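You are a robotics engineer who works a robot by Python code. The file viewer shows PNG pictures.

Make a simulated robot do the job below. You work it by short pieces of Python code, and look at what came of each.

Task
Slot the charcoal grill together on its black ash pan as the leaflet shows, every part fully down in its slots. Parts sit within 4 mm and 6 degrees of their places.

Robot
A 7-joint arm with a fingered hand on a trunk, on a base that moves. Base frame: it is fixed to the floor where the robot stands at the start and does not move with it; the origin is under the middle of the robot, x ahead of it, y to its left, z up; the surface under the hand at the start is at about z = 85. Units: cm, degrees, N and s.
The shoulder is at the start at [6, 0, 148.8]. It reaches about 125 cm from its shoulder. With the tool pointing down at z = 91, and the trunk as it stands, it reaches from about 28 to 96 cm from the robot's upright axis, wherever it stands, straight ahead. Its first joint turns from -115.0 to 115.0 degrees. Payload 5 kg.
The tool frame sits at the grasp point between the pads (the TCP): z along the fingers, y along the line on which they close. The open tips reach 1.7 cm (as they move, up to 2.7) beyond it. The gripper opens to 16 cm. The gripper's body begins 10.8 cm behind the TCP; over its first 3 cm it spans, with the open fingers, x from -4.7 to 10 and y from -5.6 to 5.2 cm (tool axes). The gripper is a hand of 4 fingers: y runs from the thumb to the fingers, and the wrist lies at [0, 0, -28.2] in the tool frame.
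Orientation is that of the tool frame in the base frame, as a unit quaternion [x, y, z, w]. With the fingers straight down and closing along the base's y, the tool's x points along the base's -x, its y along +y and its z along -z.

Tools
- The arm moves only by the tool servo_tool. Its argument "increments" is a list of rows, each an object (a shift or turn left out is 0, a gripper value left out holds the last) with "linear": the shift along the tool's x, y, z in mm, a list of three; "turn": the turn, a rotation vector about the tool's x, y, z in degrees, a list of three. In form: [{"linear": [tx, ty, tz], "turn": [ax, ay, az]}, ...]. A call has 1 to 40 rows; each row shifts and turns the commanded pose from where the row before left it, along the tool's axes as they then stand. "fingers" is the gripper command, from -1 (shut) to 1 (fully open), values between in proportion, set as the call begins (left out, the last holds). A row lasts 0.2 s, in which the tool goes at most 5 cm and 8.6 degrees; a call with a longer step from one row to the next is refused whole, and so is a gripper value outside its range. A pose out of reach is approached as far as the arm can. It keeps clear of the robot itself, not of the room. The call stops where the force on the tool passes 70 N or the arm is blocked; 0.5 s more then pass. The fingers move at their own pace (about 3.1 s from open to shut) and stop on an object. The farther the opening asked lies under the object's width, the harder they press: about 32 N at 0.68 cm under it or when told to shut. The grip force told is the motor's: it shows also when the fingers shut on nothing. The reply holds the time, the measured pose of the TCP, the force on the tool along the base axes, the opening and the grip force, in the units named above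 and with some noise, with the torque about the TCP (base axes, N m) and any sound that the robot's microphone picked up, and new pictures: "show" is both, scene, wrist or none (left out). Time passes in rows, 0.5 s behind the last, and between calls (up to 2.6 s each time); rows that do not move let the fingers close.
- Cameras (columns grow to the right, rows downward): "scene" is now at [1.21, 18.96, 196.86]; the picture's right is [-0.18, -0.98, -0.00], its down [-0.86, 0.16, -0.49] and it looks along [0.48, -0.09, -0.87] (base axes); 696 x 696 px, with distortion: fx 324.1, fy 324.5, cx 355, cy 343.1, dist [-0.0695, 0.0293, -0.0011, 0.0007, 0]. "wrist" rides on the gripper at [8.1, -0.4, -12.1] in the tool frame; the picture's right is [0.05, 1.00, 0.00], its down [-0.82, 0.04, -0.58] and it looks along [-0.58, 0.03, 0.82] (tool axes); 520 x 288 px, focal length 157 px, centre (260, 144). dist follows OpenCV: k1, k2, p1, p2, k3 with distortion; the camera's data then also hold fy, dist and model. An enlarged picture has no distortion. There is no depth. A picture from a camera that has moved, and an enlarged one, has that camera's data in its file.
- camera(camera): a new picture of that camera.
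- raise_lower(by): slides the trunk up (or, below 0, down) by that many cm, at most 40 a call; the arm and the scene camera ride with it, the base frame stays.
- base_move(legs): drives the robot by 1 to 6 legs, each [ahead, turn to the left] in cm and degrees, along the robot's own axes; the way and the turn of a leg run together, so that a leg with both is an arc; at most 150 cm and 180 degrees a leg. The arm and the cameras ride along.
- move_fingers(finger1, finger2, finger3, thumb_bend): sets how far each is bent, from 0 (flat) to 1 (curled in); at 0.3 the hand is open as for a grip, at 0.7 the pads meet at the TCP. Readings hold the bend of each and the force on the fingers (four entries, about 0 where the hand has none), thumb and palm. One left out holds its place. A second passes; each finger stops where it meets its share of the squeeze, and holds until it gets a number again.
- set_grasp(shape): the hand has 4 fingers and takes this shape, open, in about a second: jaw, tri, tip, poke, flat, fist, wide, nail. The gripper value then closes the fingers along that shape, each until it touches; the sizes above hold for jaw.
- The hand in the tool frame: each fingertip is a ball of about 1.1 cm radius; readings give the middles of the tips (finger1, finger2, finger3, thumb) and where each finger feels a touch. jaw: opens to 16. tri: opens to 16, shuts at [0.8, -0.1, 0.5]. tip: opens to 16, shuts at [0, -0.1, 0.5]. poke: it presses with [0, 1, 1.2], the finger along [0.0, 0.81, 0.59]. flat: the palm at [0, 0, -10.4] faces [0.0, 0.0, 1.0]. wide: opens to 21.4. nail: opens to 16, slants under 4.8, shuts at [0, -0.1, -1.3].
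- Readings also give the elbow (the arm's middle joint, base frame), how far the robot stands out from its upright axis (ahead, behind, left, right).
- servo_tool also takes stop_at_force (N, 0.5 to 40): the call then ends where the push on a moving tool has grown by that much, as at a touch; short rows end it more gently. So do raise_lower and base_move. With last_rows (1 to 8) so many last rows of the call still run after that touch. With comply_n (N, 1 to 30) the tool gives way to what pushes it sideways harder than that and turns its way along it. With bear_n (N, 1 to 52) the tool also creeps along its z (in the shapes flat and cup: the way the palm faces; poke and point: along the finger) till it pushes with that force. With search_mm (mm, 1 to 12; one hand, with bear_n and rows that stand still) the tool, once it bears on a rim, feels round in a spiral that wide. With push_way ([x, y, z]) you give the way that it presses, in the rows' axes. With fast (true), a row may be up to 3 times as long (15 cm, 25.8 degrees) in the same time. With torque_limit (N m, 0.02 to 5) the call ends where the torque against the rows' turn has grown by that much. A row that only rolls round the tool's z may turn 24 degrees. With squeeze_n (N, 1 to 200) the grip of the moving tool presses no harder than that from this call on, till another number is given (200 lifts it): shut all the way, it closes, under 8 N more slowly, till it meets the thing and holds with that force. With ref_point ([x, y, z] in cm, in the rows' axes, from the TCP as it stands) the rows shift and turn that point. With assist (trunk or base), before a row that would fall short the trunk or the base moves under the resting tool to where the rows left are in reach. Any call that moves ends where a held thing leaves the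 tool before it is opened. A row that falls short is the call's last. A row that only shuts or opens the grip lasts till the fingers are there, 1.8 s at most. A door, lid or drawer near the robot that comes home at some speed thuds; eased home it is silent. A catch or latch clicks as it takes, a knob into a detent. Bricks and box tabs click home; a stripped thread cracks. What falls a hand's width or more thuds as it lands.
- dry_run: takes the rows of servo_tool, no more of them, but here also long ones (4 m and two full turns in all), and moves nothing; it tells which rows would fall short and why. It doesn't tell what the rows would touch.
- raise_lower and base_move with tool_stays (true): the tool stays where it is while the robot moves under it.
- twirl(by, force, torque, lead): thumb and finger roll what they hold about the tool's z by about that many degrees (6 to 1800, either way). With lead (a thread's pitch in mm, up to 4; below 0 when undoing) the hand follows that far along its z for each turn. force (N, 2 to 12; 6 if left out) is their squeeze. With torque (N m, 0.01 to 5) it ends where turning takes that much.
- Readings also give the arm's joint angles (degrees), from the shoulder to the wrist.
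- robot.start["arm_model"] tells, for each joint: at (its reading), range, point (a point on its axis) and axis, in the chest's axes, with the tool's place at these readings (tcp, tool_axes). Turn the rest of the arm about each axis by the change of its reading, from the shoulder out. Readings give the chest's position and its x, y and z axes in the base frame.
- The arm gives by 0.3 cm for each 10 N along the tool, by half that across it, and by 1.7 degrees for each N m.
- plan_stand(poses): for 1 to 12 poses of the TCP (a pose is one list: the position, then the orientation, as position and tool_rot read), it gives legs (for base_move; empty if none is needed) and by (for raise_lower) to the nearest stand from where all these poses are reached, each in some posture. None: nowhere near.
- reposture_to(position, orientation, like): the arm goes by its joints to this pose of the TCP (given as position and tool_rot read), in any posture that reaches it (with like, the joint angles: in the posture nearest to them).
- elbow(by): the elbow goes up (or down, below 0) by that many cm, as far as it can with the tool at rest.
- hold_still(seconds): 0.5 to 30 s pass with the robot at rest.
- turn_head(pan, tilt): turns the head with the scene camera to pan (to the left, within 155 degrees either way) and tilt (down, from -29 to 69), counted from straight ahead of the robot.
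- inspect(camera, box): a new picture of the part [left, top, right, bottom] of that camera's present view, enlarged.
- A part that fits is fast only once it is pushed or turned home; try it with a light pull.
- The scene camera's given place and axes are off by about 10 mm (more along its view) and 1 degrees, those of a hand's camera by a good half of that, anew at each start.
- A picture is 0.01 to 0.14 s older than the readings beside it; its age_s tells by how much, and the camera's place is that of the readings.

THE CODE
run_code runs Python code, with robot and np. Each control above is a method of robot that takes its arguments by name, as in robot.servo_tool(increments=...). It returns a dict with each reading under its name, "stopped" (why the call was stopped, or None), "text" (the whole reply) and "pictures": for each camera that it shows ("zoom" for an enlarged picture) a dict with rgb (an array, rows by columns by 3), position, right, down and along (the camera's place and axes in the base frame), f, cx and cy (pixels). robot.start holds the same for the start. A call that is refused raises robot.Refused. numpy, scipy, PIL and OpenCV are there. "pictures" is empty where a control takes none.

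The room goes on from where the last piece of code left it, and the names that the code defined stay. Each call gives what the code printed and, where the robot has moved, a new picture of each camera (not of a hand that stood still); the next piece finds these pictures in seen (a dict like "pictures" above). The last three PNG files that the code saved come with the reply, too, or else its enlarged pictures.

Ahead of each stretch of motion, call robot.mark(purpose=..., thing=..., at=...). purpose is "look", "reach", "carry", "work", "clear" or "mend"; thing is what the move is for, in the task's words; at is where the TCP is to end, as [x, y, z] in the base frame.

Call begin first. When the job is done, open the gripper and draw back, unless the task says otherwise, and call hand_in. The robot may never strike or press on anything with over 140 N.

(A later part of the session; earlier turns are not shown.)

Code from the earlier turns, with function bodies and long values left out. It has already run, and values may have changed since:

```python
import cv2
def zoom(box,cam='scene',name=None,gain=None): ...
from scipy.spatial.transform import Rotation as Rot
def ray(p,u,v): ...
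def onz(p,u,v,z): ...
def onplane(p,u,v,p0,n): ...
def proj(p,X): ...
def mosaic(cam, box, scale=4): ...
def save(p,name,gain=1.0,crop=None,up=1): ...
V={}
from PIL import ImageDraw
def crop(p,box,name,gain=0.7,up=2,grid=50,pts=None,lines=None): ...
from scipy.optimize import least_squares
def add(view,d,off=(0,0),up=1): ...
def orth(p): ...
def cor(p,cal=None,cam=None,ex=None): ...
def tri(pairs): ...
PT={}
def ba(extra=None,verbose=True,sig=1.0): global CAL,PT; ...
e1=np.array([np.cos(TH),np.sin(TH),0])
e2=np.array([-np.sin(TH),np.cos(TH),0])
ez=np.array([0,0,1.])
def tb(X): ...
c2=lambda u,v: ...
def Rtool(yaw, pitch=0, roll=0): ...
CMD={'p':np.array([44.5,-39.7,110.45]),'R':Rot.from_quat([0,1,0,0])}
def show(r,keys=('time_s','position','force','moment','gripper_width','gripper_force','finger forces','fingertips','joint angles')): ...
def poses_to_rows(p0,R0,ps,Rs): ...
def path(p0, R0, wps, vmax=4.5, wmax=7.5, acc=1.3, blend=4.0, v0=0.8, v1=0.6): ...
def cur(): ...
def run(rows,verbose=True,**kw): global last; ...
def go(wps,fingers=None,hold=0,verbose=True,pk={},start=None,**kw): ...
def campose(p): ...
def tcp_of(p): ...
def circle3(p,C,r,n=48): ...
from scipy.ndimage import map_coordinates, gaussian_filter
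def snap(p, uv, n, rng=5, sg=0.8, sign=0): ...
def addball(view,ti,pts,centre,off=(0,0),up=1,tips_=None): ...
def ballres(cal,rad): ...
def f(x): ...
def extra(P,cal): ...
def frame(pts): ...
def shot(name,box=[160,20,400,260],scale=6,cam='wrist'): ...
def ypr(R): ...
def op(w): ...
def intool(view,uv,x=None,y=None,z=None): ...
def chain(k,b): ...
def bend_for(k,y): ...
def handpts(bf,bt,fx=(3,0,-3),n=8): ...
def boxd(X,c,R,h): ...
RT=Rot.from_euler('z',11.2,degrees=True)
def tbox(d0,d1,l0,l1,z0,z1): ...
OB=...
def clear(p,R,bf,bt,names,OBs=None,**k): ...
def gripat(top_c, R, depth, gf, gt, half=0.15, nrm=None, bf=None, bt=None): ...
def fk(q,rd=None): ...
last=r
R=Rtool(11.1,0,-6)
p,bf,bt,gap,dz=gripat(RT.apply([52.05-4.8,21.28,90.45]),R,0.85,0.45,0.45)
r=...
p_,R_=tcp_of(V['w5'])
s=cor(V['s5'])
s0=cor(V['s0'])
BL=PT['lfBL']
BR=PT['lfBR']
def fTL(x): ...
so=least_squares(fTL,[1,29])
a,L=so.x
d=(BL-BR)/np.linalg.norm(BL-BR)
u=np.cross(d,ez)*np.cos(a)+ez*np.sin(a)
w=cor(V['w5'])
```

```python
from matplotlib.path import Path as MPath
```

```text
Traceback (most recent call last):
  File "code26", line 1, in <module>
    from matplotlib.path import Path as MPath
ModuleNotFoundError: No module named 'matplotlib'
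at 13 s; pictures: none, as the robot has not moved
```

```python
sl=np.radians(60); RL=Rot.from_euler('z',11.2-1.6,degrees=True)*Rot.from_euler('y',-sl)
LEAF=(RT.apply([44.9,-3.9,85.4])+RL.apply([15.05,0,-0.2]),RL,np.array([15.2,21.1,0.35])); OB['leaf']=LEAF
def outline(L,H,top=(),bot=(),cc=0.2,ccb=None,u0=0):
    # top/bot: (centre,width,depth,chamfer); counter-clockwise, w from 0 to H
    ccb=cc if ccb is None else ccb; P=[(-L/2,ccb),(-L/2+ccb,0)] if ccb else [(-L/2,0)]
    for c,w,d,ch in sorted(bot): P+=[(c-w/2-ch,0),(c-w/2,ch),(c-w/2,d),(c+w/2,d),(c+w/2,ch),(c+w/2+ch,0)]
    P+=[(L/2-ccb,0),(L/2,ccb)] if ccb else [(L/2,0)]
    P+=[(L/2,H-cc),(L/2-cc,H)] if cc else [(L/2,H)]
    for c,w,d,ch in sorted(top,reverse=True): P+=[(c+w/2+ch,H),(c+w/2,H-ch),(c+w/2,H-d),(c-w/2,H-d),(c-w/2,H-ch),(c-w/2-ch,H)]
    P+=[(-L/2+cc,H),(-L/2,H-cc)] if cc else [(-L/2,H)]
    return np.array(P,float)
def inpoly(P,q):
    x,y=q[...,0][...,None],q[...,1][...,None]; a=P; b=np.roll(P,-1,0)
    with np.errstate(divide='ignore',invalid='ignore'):
        c=((a[:,1]>y)!=(b[:,1]>y))&(x<(b[:,0]-a[:,0])*(y-a[:,1])/(b[:,1]-a[:,1])+a[:,0])
    return c.sum(-1)%2==1
# prism = dict(P=outline, t=thickness, p=origin, R=Rot): local x along, y normal, z up
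def prism(P,t=0.3,p=(0,0,0),R=Rot.identity(),edges=True): return dict(P=P,t=t,p=np.array(p,float),R=R,edges=edges)
def placed(prs,pose):
    p,R=pose; return [dict(q,p=p+R.apply(q['p']),R=R*q['R']) for q in prs]
def samples(prs,counts=None,step=0.3):
    X=[];D=[];cnt=[];k=0
    for q in prs:
        if not q['edges']: continue
        P=q['P']; Q=np.roll(P,-1,0); x=[];d=[]
        for a,b in zip(P,Q):
            l=np.linalg.norm(b-a); n=counts[k] if counts is not None else max(1,int(l/step)); cnt.append(n); k+=1
            t=(np.arange(n)+0.5)/n; m=a+np.outer(t,b-a)
            for v in (-q['t']/2,q['t']/2):
                x.append(np.stack([m[:,0],np.full(n,v),m[:,1]],1)); d.append(np.tile([(b-a)[0]/max(l,1e-9),0,(b-a)[1]/max(l,1e-9)],(n,1)))
        x.append(np.stack([P[:,0],0*P[:,0],P[:,1]],1)); d.append(np.tile([0,1.,0],(len(P),1)))
        X.append(q['p']+q['R'].apply(np.vstack(x))); D.append(q['R'].apply(np.vstack(d)))
    return np.vstack(X),np.vstack(D),cnt
def visible(o,X,prs,sph=None,eps=0.06):
    vis=np.ones(len(X),bool); L=np.linalg.norm(X-o,axis=1); d=(X-o)/L[:,None]
    for q in prs:
        ol=q['R'].inv().apply(o-q['p']); dl=q['R'].inv().apply(d); P=q['P']
        lo=np.array([P[:,0].min(),-q['t']/2+0.01,P[:,1].min()]); hi=np.array([P[:,0].max(),q['t']/2-0.01,P[:,1].max()])
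        with np.errstate(divide='ignore',invalid='ignore'): a=(lo-ol)/dl; b=(hi-ol)/dl
        s0=np.maximum(np.minimum(a,b).max(1),0); s1=np.minimum(np.maximum(a,b).min(1),L-eps); ok=np.where((s1>s0+0.01)&vis)[0]
        if not len(ok): continue
        s=s0[ok,None]+(s1-s0)[ok,None]*np.linspace(0.03,0.97,12); pts=ol+dl[ok,None,:]*s[...,None]
        vis[ok[inpoly(P,pts[...,[0,2]]).any(1)]]=False
    if sph is not None:
        C,Rr=sph; t=np.clip((C-o)@d.T,0,L[None,:]); dist=np.linalg.norm(o+t[...,None]*d[None]-C[:,None,:],axis=2)
        vis&=(dist>Rr[:,None]).all(0)
    return vis
def handsph(view,pad=0.2):
    rd=V[view].get('rd'); 
    if rd is None or V[view]['cam']!='wrist': return None
    P=[];Rr=[]
    for i,t in enumerate(rd['fingertips']):
        k='t' if i==3 else 'f'; C=chain(k,bend_for2(k,t)); C=C+np.outer([0,0.2,0.7,1],np.array(t[1:])-C[-1]); rr=(1.5,1.45,1.34) if i==3 else (1.3,1.2,1.1)
        for j in range(3):
            for s in np.linspace(0,1,7): q=C[j]+(C[j+1]-C[j])*s; P.append([t[0],q[0],q[1]]); Rr.append(rr[j]+pad)
        for j in (1,2):
            for dx in (-.7,.7): P.append([t[0]+dx,*C[j]]); Rr.append(rr[j]+pad-0.1)
    p_,R_=tcp_cor(view); return p_+R_.apply(np.array(P)),np.array(Rr)
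def bend_for2(k,t):
    bs=np.linspace(0,1,101); return bs[np.argmin([np.linalg.norm(chain(k,b)[-1]-t[1:]) for b in bs])]
def tcp_cor(view):
    v=V[view]; p_,R_=tcp_of(v); w0=cor(v,ex=np.zeros(6)); w=cor(v); ex=v.get('ex',np.zeros(6)); dR=Rot.from_rotvec(np.radians(ex[3:6]))
    return w['position']+dR.apply(p_-w0['position']),dR*R_
def gimg(p):
    if '_g' not in p: p['_g']=gaussian_filter((p['rgb']/255.)**0.6,(0.8,0.8,0)).astype(np.float32)
    return p['_g']
def snapmany(p,uv,n,rng,thr=0.012):
    g=gimg(p); s=np.arange(-rng-1,rng+1.01,0.5); tt=np.stack([-n[:,1],n[:,0]],1); prof=0
    for k in (-1.5,0,1.5):
        q=(uv[:,None,:]+s[None,:,None]*n[:,None,:]+k*tt[:,None,:]-0.5).astype(np.float32)
        prof=prof+cv2.remap(g,q[...,0],q[...,1],cv2.INTER_LINEAR,borderMode=cv2.BORDER_REPLICATE)/3
    m=np.linalg.norm(np.gradient(prof,0.5,axis=1),axis=2)/np.sqrt(3); m=gaussian_filter(m,(0,0.8))
    pk=np.zeros_like(m,bool); pk[:,2:-2]=(m[:,2:-2]>=m[:,1:-3])&(m[:,2:-2]>m[:,3:-1])
    sc=np.where(pk,m*np.exp(-0.5*(s/(rng*0.9))**2),0); i=sc.argmax(1); r=np.arange(len(uv)); i=np.clip(i,1,len(s)-2)
    a,b,c=m[r,i-1],m[r,i],m[r,i+1]; off=np.clip(0.5*(a-c)/np.minimum(a-2*b+c,-1e-9),-1,1)
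    return uv+(s[i]+0.5*off)[:,None]*n,np.where(sc[r,i]>0,b,0)
def match(view,prs,occ,rng,thr=0.008,step=0.3,counts=None,cam=None,sph=None):
    w=cam or cor(V[view]); X,D,cnt=samples(prs,counts,step); H,W=w['rgb'].shape[:2]
    uv=proj(w,X); ok=(uv[:,0]>5)&(uv[:,0]<W-5)&(uv[:,1]>5)&(uv[:,1]<H-5)&((X-w['position'])@w['along']>1)
    ii=np.where(ok)[0]; ii=ii[visible(w['position'],X[ii],prs+occ,sph)]
    if not len(ii): return ii,np.zeros((0,2)),np.zeros((0,2)),np.zeros(0),cnt
    t=proj(w,X[ii]+0.05*D[ii])-uv[ii]; tl=np.linalg.norm(t,axis=1); n=np.stack([-t[:,1],t[:,0]],1)/np.maximum(tl,1e-9)[:,None]
    q,st=snapmany(V[view],uv[ii],n,rng); k=(st>thr)&(tl>0.05*0.15*w['f']/np.linalg.norm(X[ii]-w['position'],axis=1))
    return ii[k],q[k],n[k],np.clip(st[k]/0.03,0.3,1),cnt
def fit(build,x0,sig,views,occ=(),rngs=(7,5,3,2.5,2),verbose=True,step=0.3,mean=None,camfree=None):
    # build(x)->world prisms; camfree: sigmas for a correction of the (single) view's pose, appended to x
    x=np.array(x0,float); mean=np.array(x0 if mean is None else mean,float); sig=np.array(sig,float); occ=list(occ); nb=len(x)
    if camfree is not None:
        e0=V[views[0]].get('ex',np.zeros(6)); x=np.concatenate([x,e0]); mean=np.concatenate([mean,np.zeros(6)]); sig=np.concatenate([sig,camfree])
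    cams=lambda x:{v:(cor(V[v],ex=x[nb:]) if camfree is not None else cor(V[v])) for v in views}
    SP={v:handsph(v) for v in views}
    for rng in rngs:
        prs=build(x[:nb]); cm=cams(x); M={v:match(v,prs,occ,rng,step=step,cam=cm[v],sph=SP[v]) for v in views}; cnt=M[views[0]][4]
        def res(x):
            X=samples(build(x[:nb]),cnt)[0]; cm=cams(x)
            return np.concatenate([((proj(cm[v],X[M[v][0]])-M[v][1])*M[v][2]).sum(1)*M[v][3] for v in views if len(M[v][0])])
        for it in range(3):
            r0=res(x); Jm=np.stack([(res(x+np.eye(len(x))[i]*1e-3)-r0)/1e-3 for i in range(len(x))],1)
            wt=1/(1+(r0/max(0.6,rng/4))**2); A=np.vstack([Jm*np.sqrt(wt)[:,None]/1.5,np.diag(1/sig)]); b=np.concatenate([-r0*np.sqrt(wt)/1.5,(mean-x)/sig])
            x=x+np.linalg.lstsq(A,b,rcond=None)[0]
    sd=np.sqrt(np.diag(np.linalg.inv(A.T@A))); r0=res(x)
    if verbose: print('n',{v:len(M[v][0]) for v in views},'med|r| %.2f'%np.median(abs(r0)),'x',np.round(x,3).tolist(),'sd',np.round(sd,3).tolist())
    if camfree is not None: V[views[0]]['ex']=x[nb:]
    return x[:nb]
def overlay(view,prs,box=None,name='c1.png',up=1,gain=0.55,occ=(),step=0.12,extra_pts=None):
    w=cor(V[view]); X,D,_=samples(prs,None,step); ok=(X-w['position'])@w['along']>1; X=X[ok]; X=X[visible(w['position'],X,list(prs)+list(occ),handsph(view,0))]; uv=proj(w,X)
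    H,W=w['rgb'].shape[:2]
    if box is None: box=[max(0,uv[:,0].min()-20),max(0,uv[:,1].min()-20),min(W,uv[:,0].max()+20),min(H,uv[:,1].max()+20)]
    box=[int(b) for b in box]; I=crop(w,box,None,gain=gain,up=up,pts=extra_pts); d=ImageDraw.Draw(I)
    for q in uv: d.point(((q[0]-box[0])*up,(q[1]-box[1])*up),fill=(0,255,0))
    if name: I.save(name)
    return I
RZ90=Rot.from_euler('z',90,degrees=True)
def pan_prisms(L=30,Wd=15.7,H=3.5,s1=6,s2=12.5,sw=0.4,sd=2.0,ch=0.2,He=2.0):
    P=outline(L,H,top=[(c,sw,sd,ch) for c in (-s2,-s1,s1,s2)],cc=0)
    return [prism(P,0.3,(a*Wd/2,0,0),RZ90) for a in (-1,1)]+[prism(outline(Wd-0.3,He,cc=0),0.3,(0,a*(L/2-0.15),0),edges=False) for a in (-1,1)]+[prism(outline(Wd-0.3,0.3,cc=0),L-0.6,edges=False)]
def pose6(x,base=None):
    R=Rot.from_euler('ZYX',x[3:6],degrees=True); return np.array(x[:3]),R
def leafprism():
    c,R,h=LEAF; return prism(outline(2*h[0]+1,2*h[2]+0.6,cc=0)-[0,h[2]+0.3],2*h[1]+1.2,c,R,edges=False)
V['w1']['rd']=V['w1'].get('rd')
c0=(PT['pNLb']+np.array([*PT['pFRt'][:2],PT['pNLb'][2]]))/2
xp=fit(lambda x:placed(pan_prisms(*x[4:]),pose6([*x[:4],0,0])),[*c0,14.65,30,15.7,3.5,6,12.5,0.4,2.0,0.2],[.5,.5,.3,1,.2,.2,.2,.1,.1,.1,.2,.1],['s0','w1','w2'],occ=[leafprism()])
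overlay('w1',placed(pan_prisms(*xp[4:]),pose6([*xp[:4],0,0])),up=2.5,occ=[leafprism()])
```

```text
n {'s0': 508, 'w1': 524, 'w2': 379} med|r| 0.19 x [77.086, 35.012, 84.919, 14.773, 29.88, 15.613, 3.565, 5.979, 12.462, 0.351, 1.986, 0.189] sd [0.013, 0.006, 0.015, 0.027, 0.027, 0.012, 0.011, 0.008, 0.01, 0.011, 0.025, 0.018]
at 13 s; pictures: c1.png
```

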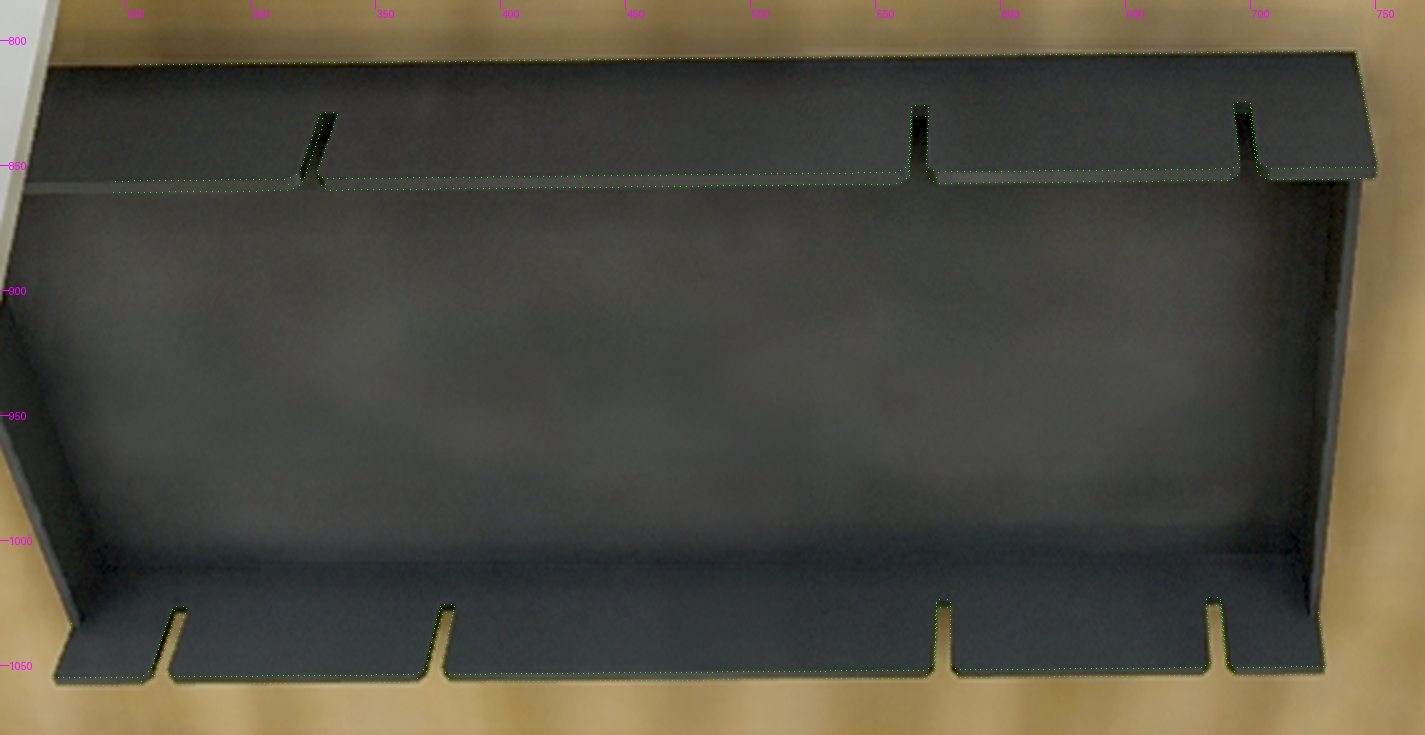

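```python
PAN=np.array([77.086,35.012,84.92,14.773])
def panp(x=None): x=PAN if x is None else x; return placed(pan_prisms(30,15.7,3.6,6,12.5,0.36,2.0,0.2),pose6([*x[:4],0,0]))
def bearer(L=19,H=5,sp=2.2,sd=1.5,nd=0.8,nu=7.85,sw=0.36,ch=0.2,chb=0.2):
    return [prism(outline(L,H,top=[(sp*k,sw,sd,ch) for k in (-2.5,-1.5,-.5,.5,1.5,2.5)],bot=[(-nu,sw,nd,chb),(nu,sw,nd,chb)]))]
def shield(L=19,H=7.8,nd=0.8,nu=7.5,sw=0.36,chb=0.2,cc=0.4,sp=3.2,tw=0.5,td=0.6):
    return [prism(outline(L,H,top=[(sp*k,tw,td,0.2) for k in (-1,0,1)],bot=[(-nu,sw,nd,chb),(nu,sw,nd,chb)],cc=cc))]
def endwall(L=19,H=14.2,sp=2.4,nw=0.9,ndp=0.8,su=7.5,sd=3.5,nu=7.85,nd=0.8,sw=0.36,ch=0.2):
    return [prism(outline(L,H,top=[(sp*k,nw,ndp,ch) for k in (-2.5,-1.5,-.5,.5,1.5,2.5)]+[(-su,sw,sd,ch),(su,sw,sd,ch)],bot=[(-nu,sw,nd,ch),(nu,sw,nd,ch)]))]
def rackL():
    return [prism(outline(28.5,2.0,cc=0),1.5,RT.apply([52.05+a,32.7,85.3]),RT*RZ90,edges=False) for a in (-5.1,5.1)]
def rp(x,shape): return placed(shape,pose6([x[0],x[1],x[2],x[3],0,x[4]]))
def init(lat,roll=0): return [*RT.apply([52.05,lat,85.3]),11.15,roll]
sg5=[.3,.3,.3,1,3]
ko=rp(init(30.27),shield())+rp(init(34.75),shield())
xb=fit(lambda x:rp(x[:5],bearer(*x[10:]))+rp(x[5:10],bearer(*x[10:])),init(21.3)+init(25.8)+[19,5.1,2.2,1.5,0.8,7.85,0.36,0.2,0.2],sg5*2+[.2,.3,.05,.3,.2,.2,.05,.05,.05],['s0','w1','w2'],occ=rackL()+ko,rngs=(5,4,3,2.5,2,2))
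w=cor(V['w2'])
a=30.27-0.15
for lat,pp in ((34.6,[('k1 top near',(1259,100)),('ch',(1266,132)),('bot near',(1052,118)),('bot ch',(1037,140)),('n a',(1042,200)),('n b',(1038,218)),('n m',(1023,197)),('n m2',(1017,216)),('t a',(1112,470)),('t b',(1086,468)),('t c',(1083,497)),('t d',(1096,524))]),):
    for n,uv in pp: print(n,tb(onplane(w,*uv,RT.apply([50,lat,88]),e2))-[52.05,0,85.3])
w=cor(V['w1']); p0=PT['g2h3']; nrm=np.cross(e1,(PT['g2t7']-e2*0.15)-p0)
for n,uv in [('g2 bot near',(1043,77)),('top near',(1321,83)),('slot bot a',(1168,151)),('slot bot b',(1163,166)),('slot top',(1288,165)),('slot top b',(1278,186)),('notch a',(1036,132)),('notch b',(1035,144)),('n1 top',(1255,249)),('n1 bot a',(1233,250)),('n1 bot b',(1219,288)),('n1 top b',(1233,293)),('far top',(1028,804)),('far slot bot',(988,681))]:
    print(n,tb(onplane(w,*uv,p0,nrm))-[52.05,0,85.3])
```

```text
n {'s0': 617, 'w1': 543, 'w2': 451} med|r| 0.24 x [46.901, 31.019, 85.445, 11.121, -0.039, 46.025, 35.449, 85.492, 11.09, 0.039, 18.994, 5.009, 2.197, 1.432, 0.853, 7.854, 0.36, 0.208, 0.201] sd [0.012, 0.01, 0.075, 0.028, 0.13, 0.014, 0.007, 0.082, 0.023, 0.073, 0.027, 0.079, 0.004, 0.089, 0.176, 0.02, 0.011, 0.008, 0.047]
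k1 top near [-9.43 34.56  7.43]
ch [-9.04 34.56  7.88]
bot near [-9.44 34.56  0.93]
bot ch [-9.06 34.56  0.53]
n a [-8.   34.56  1.64]
n b [-7.67 34.56  1.71]
n m [-8.02 34.56  0.68]
n m2 [-7.65 34.56  0.66]
t a [-4.06 34.56  7.66]
t b [-3.85 34.56  6.88]
t c [-3.37 34.56  7.15]
t d [-3.1  34.56  7.86]
g2 bot near [-9.43 39.09  0.59]
top near [-9.41 39.53 14.15]
slot bot a [-7.96 39.37  9.34]
slot bot b [-7.64 39.37  9.35]
slot top [-8.   39.53 14.15]
slot top b [-7.62 39.53 14.1 ]
notch a [-7.98 39.11  1.16]
notch b [-7.67 39.12  1.32]
n1 top [-6.43 39.53 14.18]
n1 bot a [-6.31 39.51 13.43]
n1 bot b [-5.52 39.51 13.46]
n1 top b [-5.52 39.52 14.03]
far top [ 9.44 39.52 14.02]
far slot bot [ 7.79 39.37  9.24]
at 13 s; pictures: none, as the robot has not moved
```

```python
BEAR=bearer(19,5,2.2,1.45,0.85)
Y1=xb[5:10].copy(); Y2=xb[:5].copy()
def shield(L=19,H=7.5,nd=1.0,nu=7.85,sw=0.36,chb=0.2,cc=0.4,sp=3.6,tw=0.5,td=0.8):
    return [prism(outline(L,H,top=[(sp*k,tw,td,0.2) for k in (-1,0,1)],bot=[(-nu,sw,nd,chb),(nu,sw,nd,chb)],cc=cc))]
def endwall(L=19,H=14.0,sp=2.4,nw=0.86,ndp=0.8,su=7.85,sd=5,nu=7.85,nd=0.8,sw=0.36,ch=0.2):
    return [prism(outline(L,H,top=[(sp*k,nw,ndp,ch) for k in (-2.5,-1.5,-.5,.5,1.5,2.5)]+[(-su,sw,sd,ch),(su,sw,sd,ch)],bot=[(-nu,sw,nd,ch),(nu,sw,nd,ch)]))]
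def init(lat,roll=0): return [*RT.apply([52.05,lat,85.45]),11.1,roll]
sg5=[.2,.2,.05,.5,2]
go_=rp(init(39.25,-2),endwall())
xk=fit(lambda x:rp(x[:5],shield(*x[10:]))+rp(x[5:10],shield(*x[10:])),init(30.27)+init(34.77)+[19,7.5,1.0,7.85,0.36,0.2,0.4,3.6,0.5,0.8],sg5*2+[.1,.4,.3,.1,.03,.05,.1,.1,.1,.2],['s0','w1','w2'],occ=rackL()+go_,rngs=(7,5,4,3,2.5,2,2))
ko=rp(xk[:5],shield(*xk[10:]))+rp(xk[5:10],shield(*xk[10:]))
xg=fit(lambda x:rp(x[:5],endwall(*x[10:]))+rp(x[5:10],endwall(*x[10:])),init(39.25,-2)+init(43.75,-2)+[19,14,2.4,0.86,0.8,7.85,5,7.85,0.8],sg5*2+[.1,.4,.05,.1,.2,.1,.3,.1,.2],['s0','w1'],occ=rackL()+ko,rngs=(7,5,4,3,2.5,2,2))
overlay('w1',rp(xg[:5],endwall(*xg[10:]))+rp(xg[5:10],endwall(*xg[10:]))+ko,up=1.3,occ=rackL())
RP=Rot.from_euler('z',PAN[3],degrees=True)
def pw(a,b,z): return PAN[:3]+RP.apply([a,b,z])
tgt=pw(-4.8,6,3.6+1.5+5-0.45); Rg=Rtool(PAN[3],0,-6); print(tgt,tb(tgt))
pg=CMD['p'].copy()
wps=[(pg+[0,0,4],CMD['R']),(RT.apply([49,26.5,100.5]),CMD['R']),(RT.apply([72,26.5,100.5]),Rg),(tgt+[0,0,1.5],Rg),(tgt,Rg)]
ps,Rs=path(CMD['p'],CMD['R'],wps,vmax=3.2,acc=0.5,v0=0.5,v1=0.4,blend=[1.5,4,4,1])
print(len(ps),[min(clear(p,R,0.7,0.7,['leaf','k2','g2']).values()) for p,R in zip(ps,Rs)])
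print(robot.dry_run(increments=poses_to_rows(CMD['p'],CMD['R'],ps,Rs))['text'])
```

```text
n {'s0': 548, 'w1': 514, 'w2': 211} med|r| 0.21 x [45.136, 39.855, 85.481, 11.055, 0.073, 44.271, 44.276, 85.486, 11.037, 0.194, 18.922, 7.557, 1.234, 7.831, 0.358, 0.216, 0.399, 3.579, 0.606, 0.819] sd [0.008, 0.007, 0.03, 0.028, 0.065, 0.007, 0.009, 0.027, 0.03, 0.083, 0.016, 0.028, 0.066, 0.01, 0.012, 0.036, 0.015, 0.009, 0.013, 0.026]
n {'s0': 878, 'w1': 513} med|r| 0.21 x [43.433, 48.711, 85.428, 11.061, -1.674, 42.563, 53.125, 85.419, 11.099, -1.698, 18.986, 14.056, 2.393, 0.879, 0.8, 7.84, 5.004, 7.859, 0.881] sd [0.006, 0.01, 0.028, 0.03, 0.052, 0.007, 0.011, 0.028, 0.042, 0.06, 0.013, 0.028, 0.003, 0.009, 0.013, 0.006, 0.033, 0.023, 0.15]
[70.91 39.59 94.57] [77.28 24.99 94.57]
20 [0.84, 1.4, 2.18, 3.14, 4.3, 4.95, 4.31, 2.73, 2.14, 2.8, 2.75, 3.65, 5.1, 5.23, 5.66, 6.28, 7.03, 7.68, 8.0, 8.2]
every row is in reach
fingertips at the last pose, as now bent (base frame): [[67.9, 40.0, 94.0], [70.8, 40.8, 94.0], [73.7, 41.4, 94.0], [71.3, 38.7, 94.1]]
at 13 s; pictures: scene, wrist, c1.png
```

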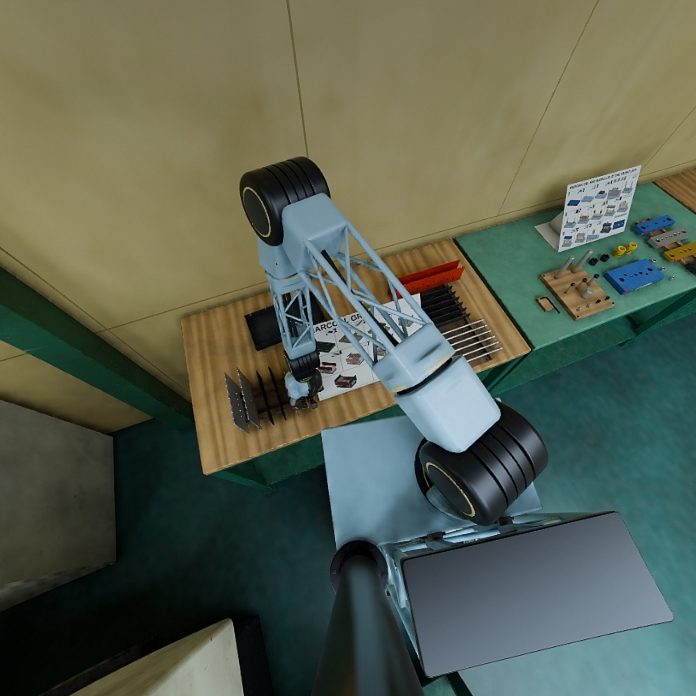

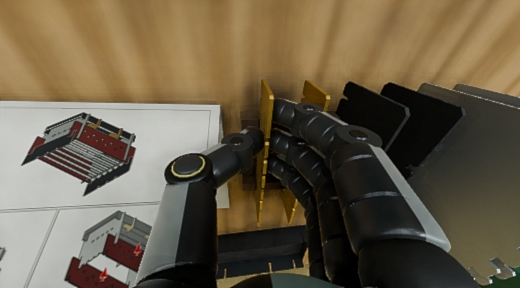

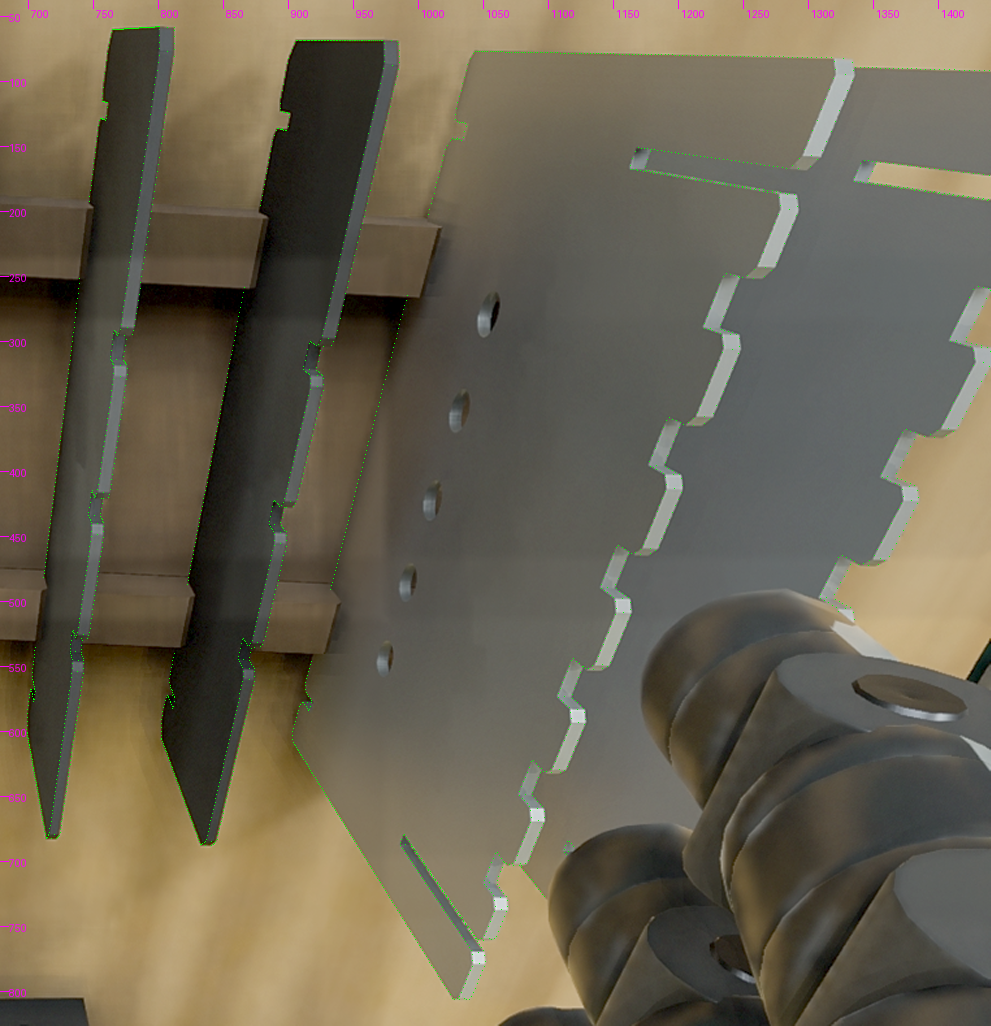

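```python
SHIELD=shield(19,7.55,1.2,7.85,0.36,0.2,0.4,3.6,0.6,0.8); ENDW=endwall(19,14.05,2.4,0.88,0.8,7.85,5,7.85,0.85)
K2,K1=xk[:5].copy(),xk[5:10].copy(); G2,G1=xg[:5].copy(),xg[5:10].copy()
robot.mark(purpose='carry',thing='first yellow bearer',at=[float(x) for x in tgt])
r=go([(pg+[0,0,4],CMD['R'])],pk=dict(vmax=1.0,acc=0.3,v0=0.4,v1=0.6))
def heldfit(view,shape,x0,sig=(.5,.15,.5,1.5,2,4),occ=(),rngs=(12,8,5,3,2.5,2),verbose=True,mean=None):
    # x: part origin in the tool frame and yaw/pitch/roll offsets from 'upright along tool x'
    p_,R_=tcp_cor(view); R0=Rot.from_quat([0,1,0,0])
    def build(x): return placed(shape,(p_+R_.apply(x[:3]),R_*R0*Rot.from_euler('ZYX',x[3:6],degrees=True)))
    x=fit(build,x0,sig,[view],occ=occ,rngs=rngs,verbose=verbose,mean=mean); return x,build(x)
shot('w6',[215,55,315,245],6)
xh,prs=heldfit('w6',BEAR,[-4.8,0.5,4.3,0,0,-6])
overlay('w6',prs,box=[100,0,500,1140],up=1.2)
```

```text
stopped: None | ypr [10.92  0.11  6.11] | time_s 14.5 | position [42.53, 30.18, 93.6] | force [-0.1, -0.6, -2.0] | moment [-0.01, 0.08, 0.03] | gripper_width 0.04 | gripper_force 22.1 | finger forces [6.4, 5.8, 6.4, 0.0, 18.5, 0.0] | fingertips [[3.05, 1.04, 0.61], [-0.03, 0.92, 0.62], [-3.03, 0.86, 0.67], [-0.06, -1.08, 0.32]] | joint angles [-27.9, 62.9, 8.6, 123.3, 13.3, -8.3, -82.6]
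   extra: {'touch': [[3.03, 0.1, 0.44], [-0.01, 0.11, 0.47], [-2.95, 0.05, 0.55], [0.01, -0.19, 0.38]], "joints allow a turn about the tool's z of": [350.0, -210.0]}
   cmd [42.22 30.03 93.81] err [ 0.31  0.15 -0.21] rot err [ 0.09  0.13 -0.18]
n {'w6': 36} med|r| 0.53 x [-4.77, 0.515, 4.086, -0.981, -1.789, -6.601] sd [0.084, 0.014, 0.072, 0.087, 0.446, 0.231]
at 15 s; pictures: scene, wrist, c1.png
```

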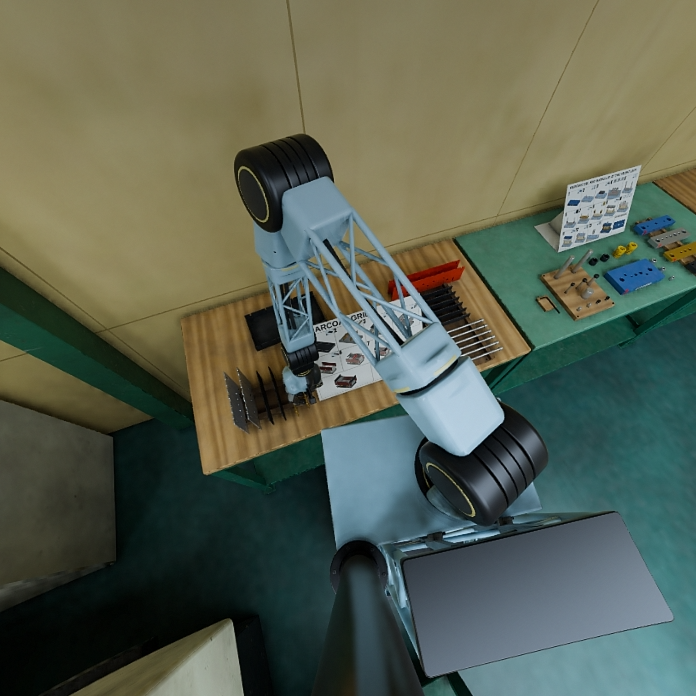

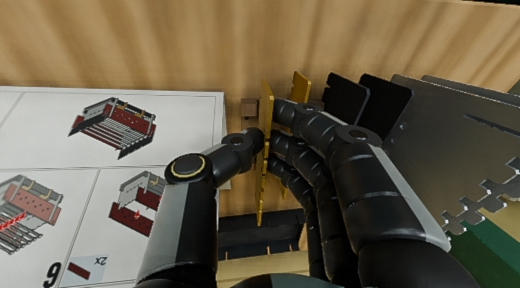

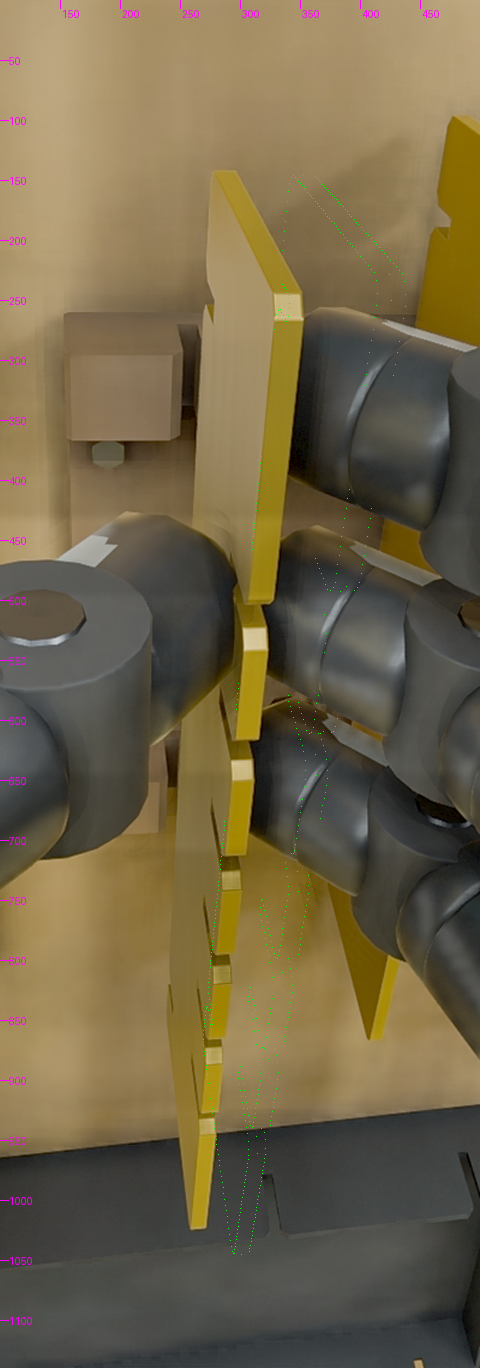

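```python
R0T=Rot.from_quat([0,1,0,0])
def to_hand(pose,tcp):
    p,R=pose; p_,R_=tcp
    return np.array([*R_.inv().apply(p-p_),*((R_*R0T).inv()*R).as_euler('ZYX',degrees=True)])
def from_hand(x,tcp):
    p_,R_=tcp; return p_+R_.apply(x[:3]),R_*R0T*Rot.from_euler('ZYX',x[3:6],degrees=True)
_hs=handsph
def handsph(view,pad=0.0): return _hs(view,pad)
x0=to_hand(pose6([*Y2[:4],0,Y2[4]]),(pg,Rtool(11.1,0,-6))); print(x0)
xh,prs=heldfit('w6',BEAR,x0,rngs=(14,10,7,5,3,2.5,2))
overlay('w6',prs,box=[180,100,420,1060],up=1.3)
```

```text
[-4.78 -0.39  4.34  0.02  0.   -6.04]
n {'w6': 282} med|r| 0.23 x [-4.683, -0.465, 4.203, -0.285, 0.876, -7.018] sd [0.02, 0.005, 0.017, 0.024, 0.116, 0.066]
at 15 s; pictures: c1.png
```

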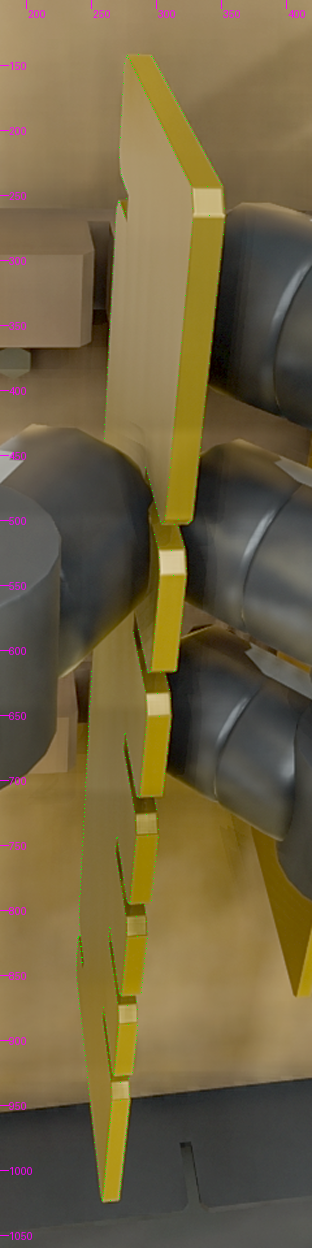

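```python
def tcp_for(pose,xh):
    p,R=pose; R_=R*(R0T*Rot.from_euler('ZYX',xh[3:6],degrees=True)).inv(); return p-R_.apply(xh[:3]),R_
def ppose(a,b,z,turn=0): 
    RP=Rot.from_euler('z',PAN[3],degrees=True); return PAN[:3]+RP.apply([a,b,z]),RP*Rot.from_euler('z',turn,degrees=True)
tgt,Rg=tcp_for(ppose(0,6,3.6+1.2),xh); print(tgt,ypr(Rg))
wps=[(RT.apply([49,26.5,100.5]),CMD['R']),(RT.apply([72,26.5,100.5]),Rg),(tgt+[0,0,1.8],Rg),(tgt,Rg)]
r=go(wps,pk=dict(vmax=3.4,acc=0.5,v0=0.6,v1=0.3,blend=[4,4,1]),hold=1)
shot('w7',[150,40,400,250],5)
def locate(view,prs,occ=(),sig=(.2,.2,.2,.25,.25,.25),rngs=(10,7,5,3,2.5,2),verbose=True):
    fit(lambda x:prs,[],[],[view],occ=occ,rngs=rngs,camfree=list(sig),verbose=verbose)
    p_,R_=tcp_cor(view)
    if verbose: print('  tcp',p_,ypr(R_),'tcp-cmd',p_-CMD['p'])
    return p_,R_
xh,prs=heldfit('w7',BEAR,xh,rngs=(7,5,3,2.5,2))
tc=locate('w7',panp(),occ=prs)
xh,prs=heldfit('w7',BEAR,xh,rngs=(3,2.5,2))
def inpan(pose):
    p,R=pose; RP=Rot.from_euler('z',PAN[3],degrees=True); return np.array([*RP.inv().apply(p-PAN[:3]),*(RP.inv()*R).as_euler('ZYX',degrees=True)])
print('part in pan',inpan(from_hand(xh,tc)))
overlay('w7',panp()+prs,up=1)
```

```text
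[70.98 39.54 93.87] [14.95 -0.9   7.01]
stopped: None | ypr [14.67 -1.01  6.92] | time_s 19.0 | position [71.1, 39.82, 93.83] | force [-0.3, -0.2, -1.4] | moment [-0.03, 0.11, 0.01] | gripper_width 0.04 | gripper_force 22.0 | finger forces [6.1, 5.7, 6.3, 0.0, 18.2, 0.1] | fingertips [[3.05, 1.04, 0.61], [0.06, 0.94, 0.64], [-3.03, 0.86, 0.67], [-0.06, -1.08, 0.32]] | joint angles [-27.4, 71.7, 2.6, 79.4, 9.1, 26.6, -84.8]
   extra: {'touch': [[3.04, 0.17, 0.48], [0.01, 0.11, 0.39], [-3.03, 0.11, 0.49], [0.01, -0.21, 0.3]], "joints allow a turn about the tool's z of": [290.0, -130.0]}
   cmd [70.98 39.54 93.87] err [ 0.12  0.28 -0.04] rot err [-0.06 -0.12 -0.28]
n {'w7': 286} med|r| 0.21 x [-4.671, -0.469, 4.239, -0.348, 1.166, -7.081] sd [0.022, 0.006, 0.019, 0.027, 0.126, 0.073]
n {'w7': 305} med|r| 0.09 x [-0.128, -0.107, 0.065, 0.021, -0.107, 0.002] sd [0.017, 0.033, 0.024, 0.088, 0.057, 0.034]
  tcp [70.77 39.68 93.92] [14.77 -1.11  6.8 ] tcp-cmd [-0.21  0.14  0.05]
n {'w7': 286} med|r| 0.21 x [-4.671, -0.469, 4.239, -0.348, 1.168, -7.081] sd [0.022, 0.006, 0.019, 0.027, 0.126, 0.073]
part in pan [-0.17  6.16  4.83 -0.21  0.09 -0.27]
at 19 s; pictures: scene, wrist, c1.png
```

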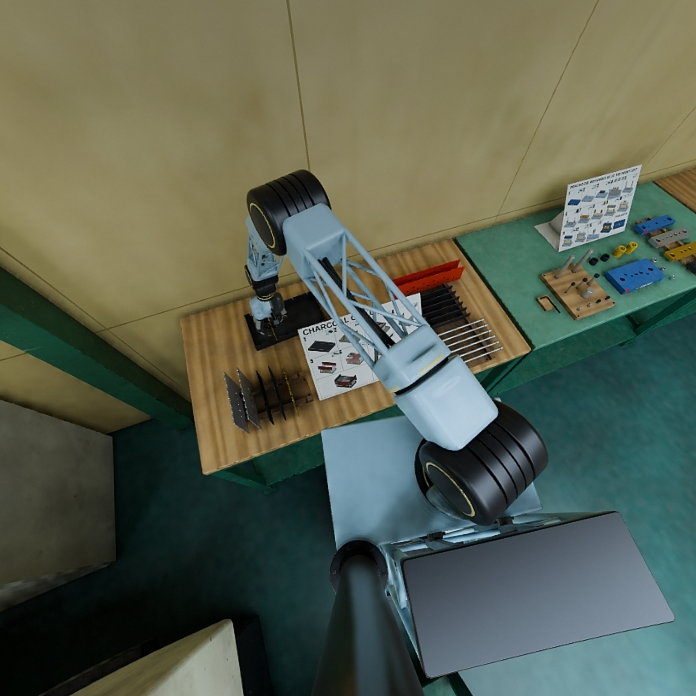

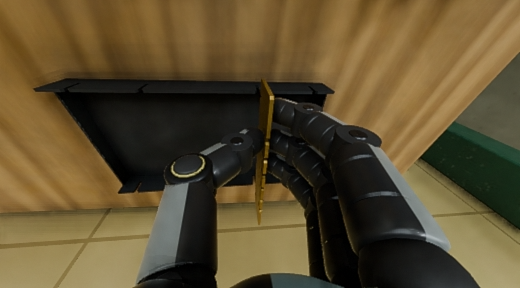

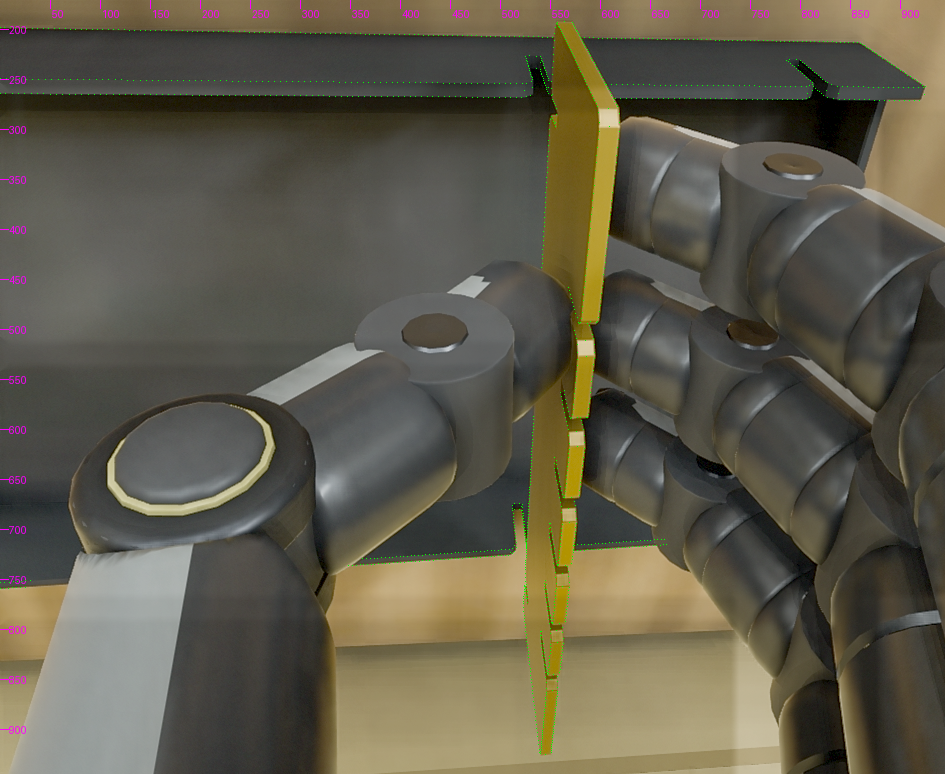

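```python
def cmd_for(pose,xh,tc):
    p,R=tcp_for(pose,xh); return CMD['p']+(p-tc[0]),(R*tc[1].inv())*CMD['R']
A=cmd_for(ppose(0,6,3.6+0.2),xh,tc); B=cmd_for(ppose(0,6,0.75-0.25),xh,tc); print(A[0],B[0])
z0=CMD['p'][2]; zr0=last['position'][2]
r=go([A,B],stop_at_force=5,pk=dict(vmax=0.45,v0=0.35,v1=0.2,acc=0.1,blend=0.2))
print('went down',zr0-r['position'][2],'expected',4.83-0.75)
shot('w8',[150,40,400,250],5)
xh2,prs=heldfit('w8',BEAR,xh,occ=panp(),rngs=(7,5,3,2.5,2))
tc2=locate('w8',panp(),occ=prs)
xh2,prs=heldfit('w8',BEAR,xh2,occ=panp(),rngs=(3,2.5,2))
print('part in pan',inpan(from_hand(xh2,tc2)))
overlay('w8',panp()+prs,up=1)
```

```text
[71.19 39.39 92.84] [71.19 39.39 89.54]
stopped: stopped in row 10: the force on the tool changed by as much as was asked; the commanded pose now lies on the row's line, as far along as the tool got | ypr [15.25 -0.99  7.39] | time_s 21.6 | position [71.17, 39.58, 90.24] | force [1.0, 2.6, -1.6] | moment [0.02, 0.13, -0.04] | gripper_width 0.04 | gripper_force 21.6 | finger forces [8.6, 5.8, 6.2, 0.0, 17.9, 0.0] | fingertips [[3.05, 1.04, 0.61], [0.01, 0.95, 0.67], [-3.03, 0.86, 0.67], [-0.06, -1.08, 0.32]] | joint angles [-26.4, 75.5, 3.6, 76.5, 8.4, 25.8, -85.6]
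   extra: {'touch': [[3.05, 0.29, 0.81], [0.0, 0.08, 0.49], [-2.99, 0.04, 0.51], [0.0, -0.2, 0.37]], "joints allow a turn about the tool's z of": [290.0, -130.0], 'stopped in row 10': "the force on the tool changed by as much as was asked; the commanded pose now lies on the row's line, as far along as the tool got"}
   cmd [71.17 39.58 90.24] err [0. 0. 0.] rot err [0. 0. 0.]
went down 3.5900000000000034 expected 4.08
n {'w8': 259} med|r| 0.23 x [-4.67, -0.437, 4.257, -0.537, 1.312, -6.382] sd [0.025, 0.006, 0.021, 0.03, 0.139, 0.08]
n {'w8': 266} med|r| 0.11 x [-0.251, -0.125, 0.102, -0.011, -0.116, -0.051] sd [0.013, 0.029, 0.022, 0.085, 0.051, 0.038]
  tcp [70.97 39.47 90.41] [15.21 -1.02  7.33] tcp-cmd [-0.2  -0.11  0.17]
n {'w8': 262} med|r| 0.24 x [-4.67, -0.437, 4.257, -0.538, 1.311, -6.385] sd [0.024, 0.006, 0.021, 0.03, 0.139, 0.079]
part in pan [-0.04  6.02  1.3   0.08  0.35  0.95]
at 22 s; pictures: scene, wrist, c1.png
```

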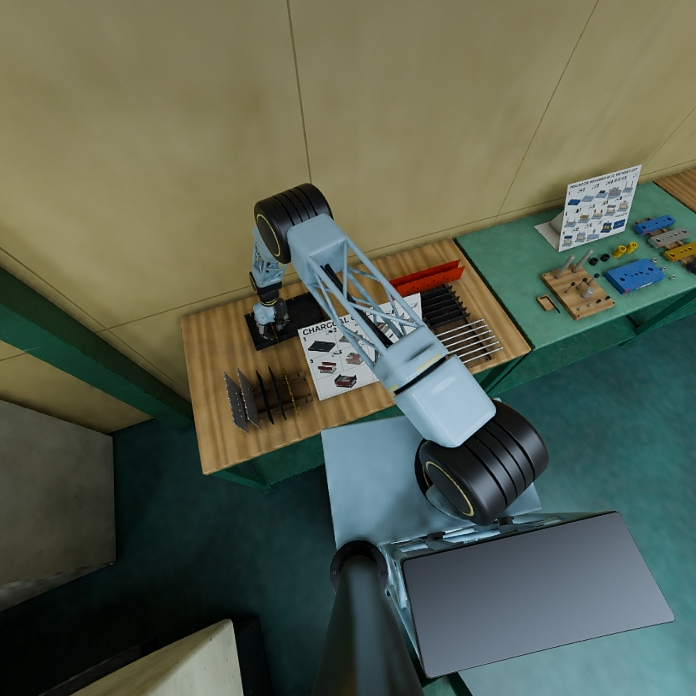

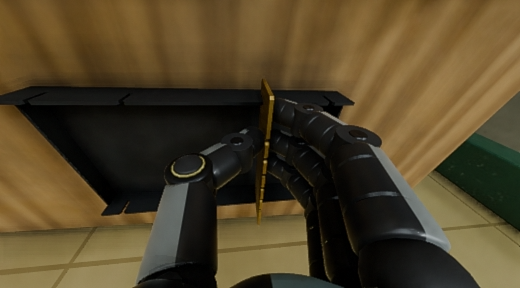

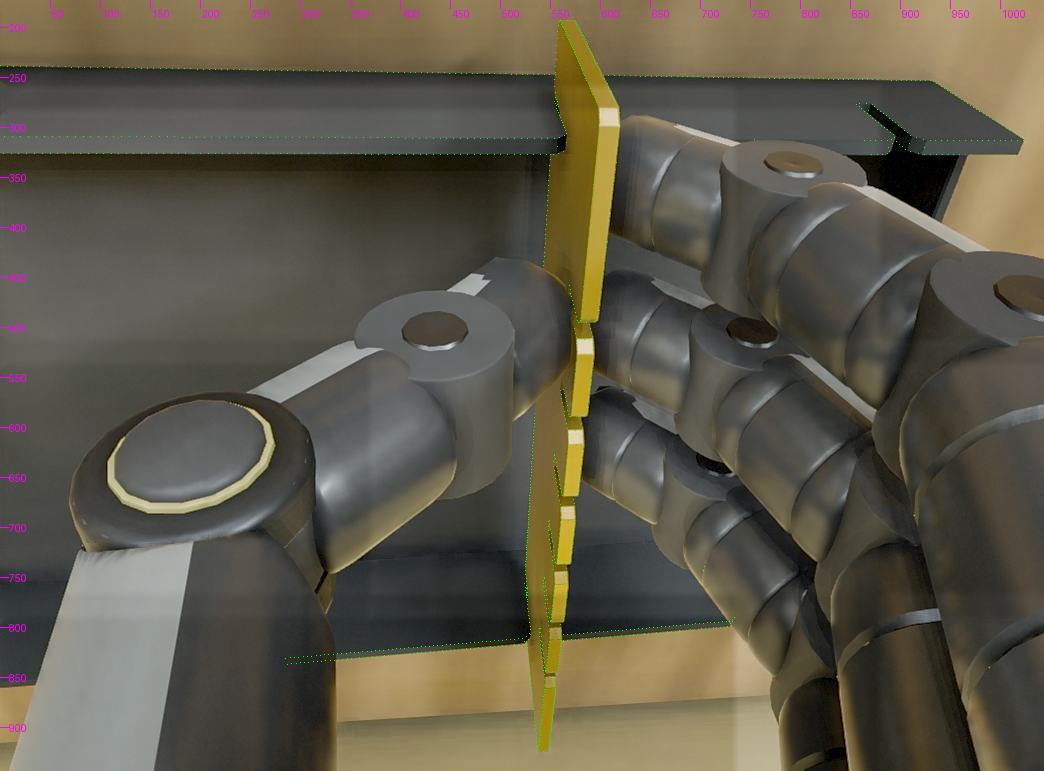

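```python
robot.mark(purpose='clear',thing='first yellow bearer',at=[float(x) for x in CMD['p']+[0,0,3.5]])
def lin(dp,R=None):
    R=R or CMD['R']; return {'linear':[float(x) for x in R.inv().apply(dp)*10]}
def steps(dps,**kw):
    r=run([lin(np.array(d,float)) for d in dps],**kw)
    if r['stopped']: CMD['p'],CMD['R']=cur()
    else: CMD['p']=CMD['p']+np.sum(dps,axis=0)
    return r
CMD['p']=CMD['p']+[-0.12,-0.2,0.05]   # readings lie a little off the map frame
r=steps([[0,0,0.12],[0,0,0],[0,0,0],[0,0,0.3],[0,0,0.8],[0,0,1.2],[0,0,1.0]],fingers=op(1.4))
shot('w9',[130,20,390,230],5)
def inpanfit(view,shape,x0,occ=(),sig=(.1,.1,.6,.5,1.5,3),rngs=(10,7,5,3,2.5,2),turn=0,verbose=True):
    def build(x):
        p,R=ppose(*x[:3],turn); return placed(shape,(p,R*Rot.from_euler('ZYX',x[3:6],degrees=True)))
    x=fit(build,x0,sig,view if isinstance(view,list) else [view],occ=occ,rngs=rngs,verbose=verbose); return x,build(x)
B1=placed(BEAR,ppose(0,6,0.75))
tc=locate('w9',panp(),occ=B1)
x,B1=inpanfit('w9',BEAR,[0,6,0.75,0,0,0],occ=panp())
overlay('w9',panp()+B1,up=1)
```

```text
stopped: None | ypr [15.35 -1.22  7.36] | time_s 23.4 | position [71.23, 39.43, 93.6] | force [-1.4, 0.5, -0.2] | moment [0.04, -0.01, -0.02] | gripper_width 1.49 | gripper_force 0.0 | finger forces [0.0, 0.0, 0.1, 0.0, 0.0, 0.0] | fingertips [[2.98, 1.81, 0.6], [-0.02, 1.77, 0.63], [-3.01, 1.7, 0.59], [0.04, -1.94, 0.44]] | joint angles [-26.2, 71.9, 3.7, 79.5, 8.0, 26.2, -85.2]
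   extra: {"joints allow a turn about the tool's z of": [290.0, -130.0]}
n {'w9': 368} med|r| 0.11 x [-0.221, -0.105, 0.101, 0.022, -0.1, 0.025] sd [0.013, 0.023, 0.016, 0.051, 0.044, 0.024]
  tcp [70.96 39.26 93.76] [15.28 -1.3   7.25] tcp-cmd [-0.09 -0.12  0.05]
n {'w9': 267} med|r| 0.18 x [-0.013, 6.027, 0.595, 0.006, 0.099, 0.008] sd [0.026, 0.008, 0.027, 0.044, 0.165, 0.088]
at 23 s; pictures: scene, wrist, c1.png
```

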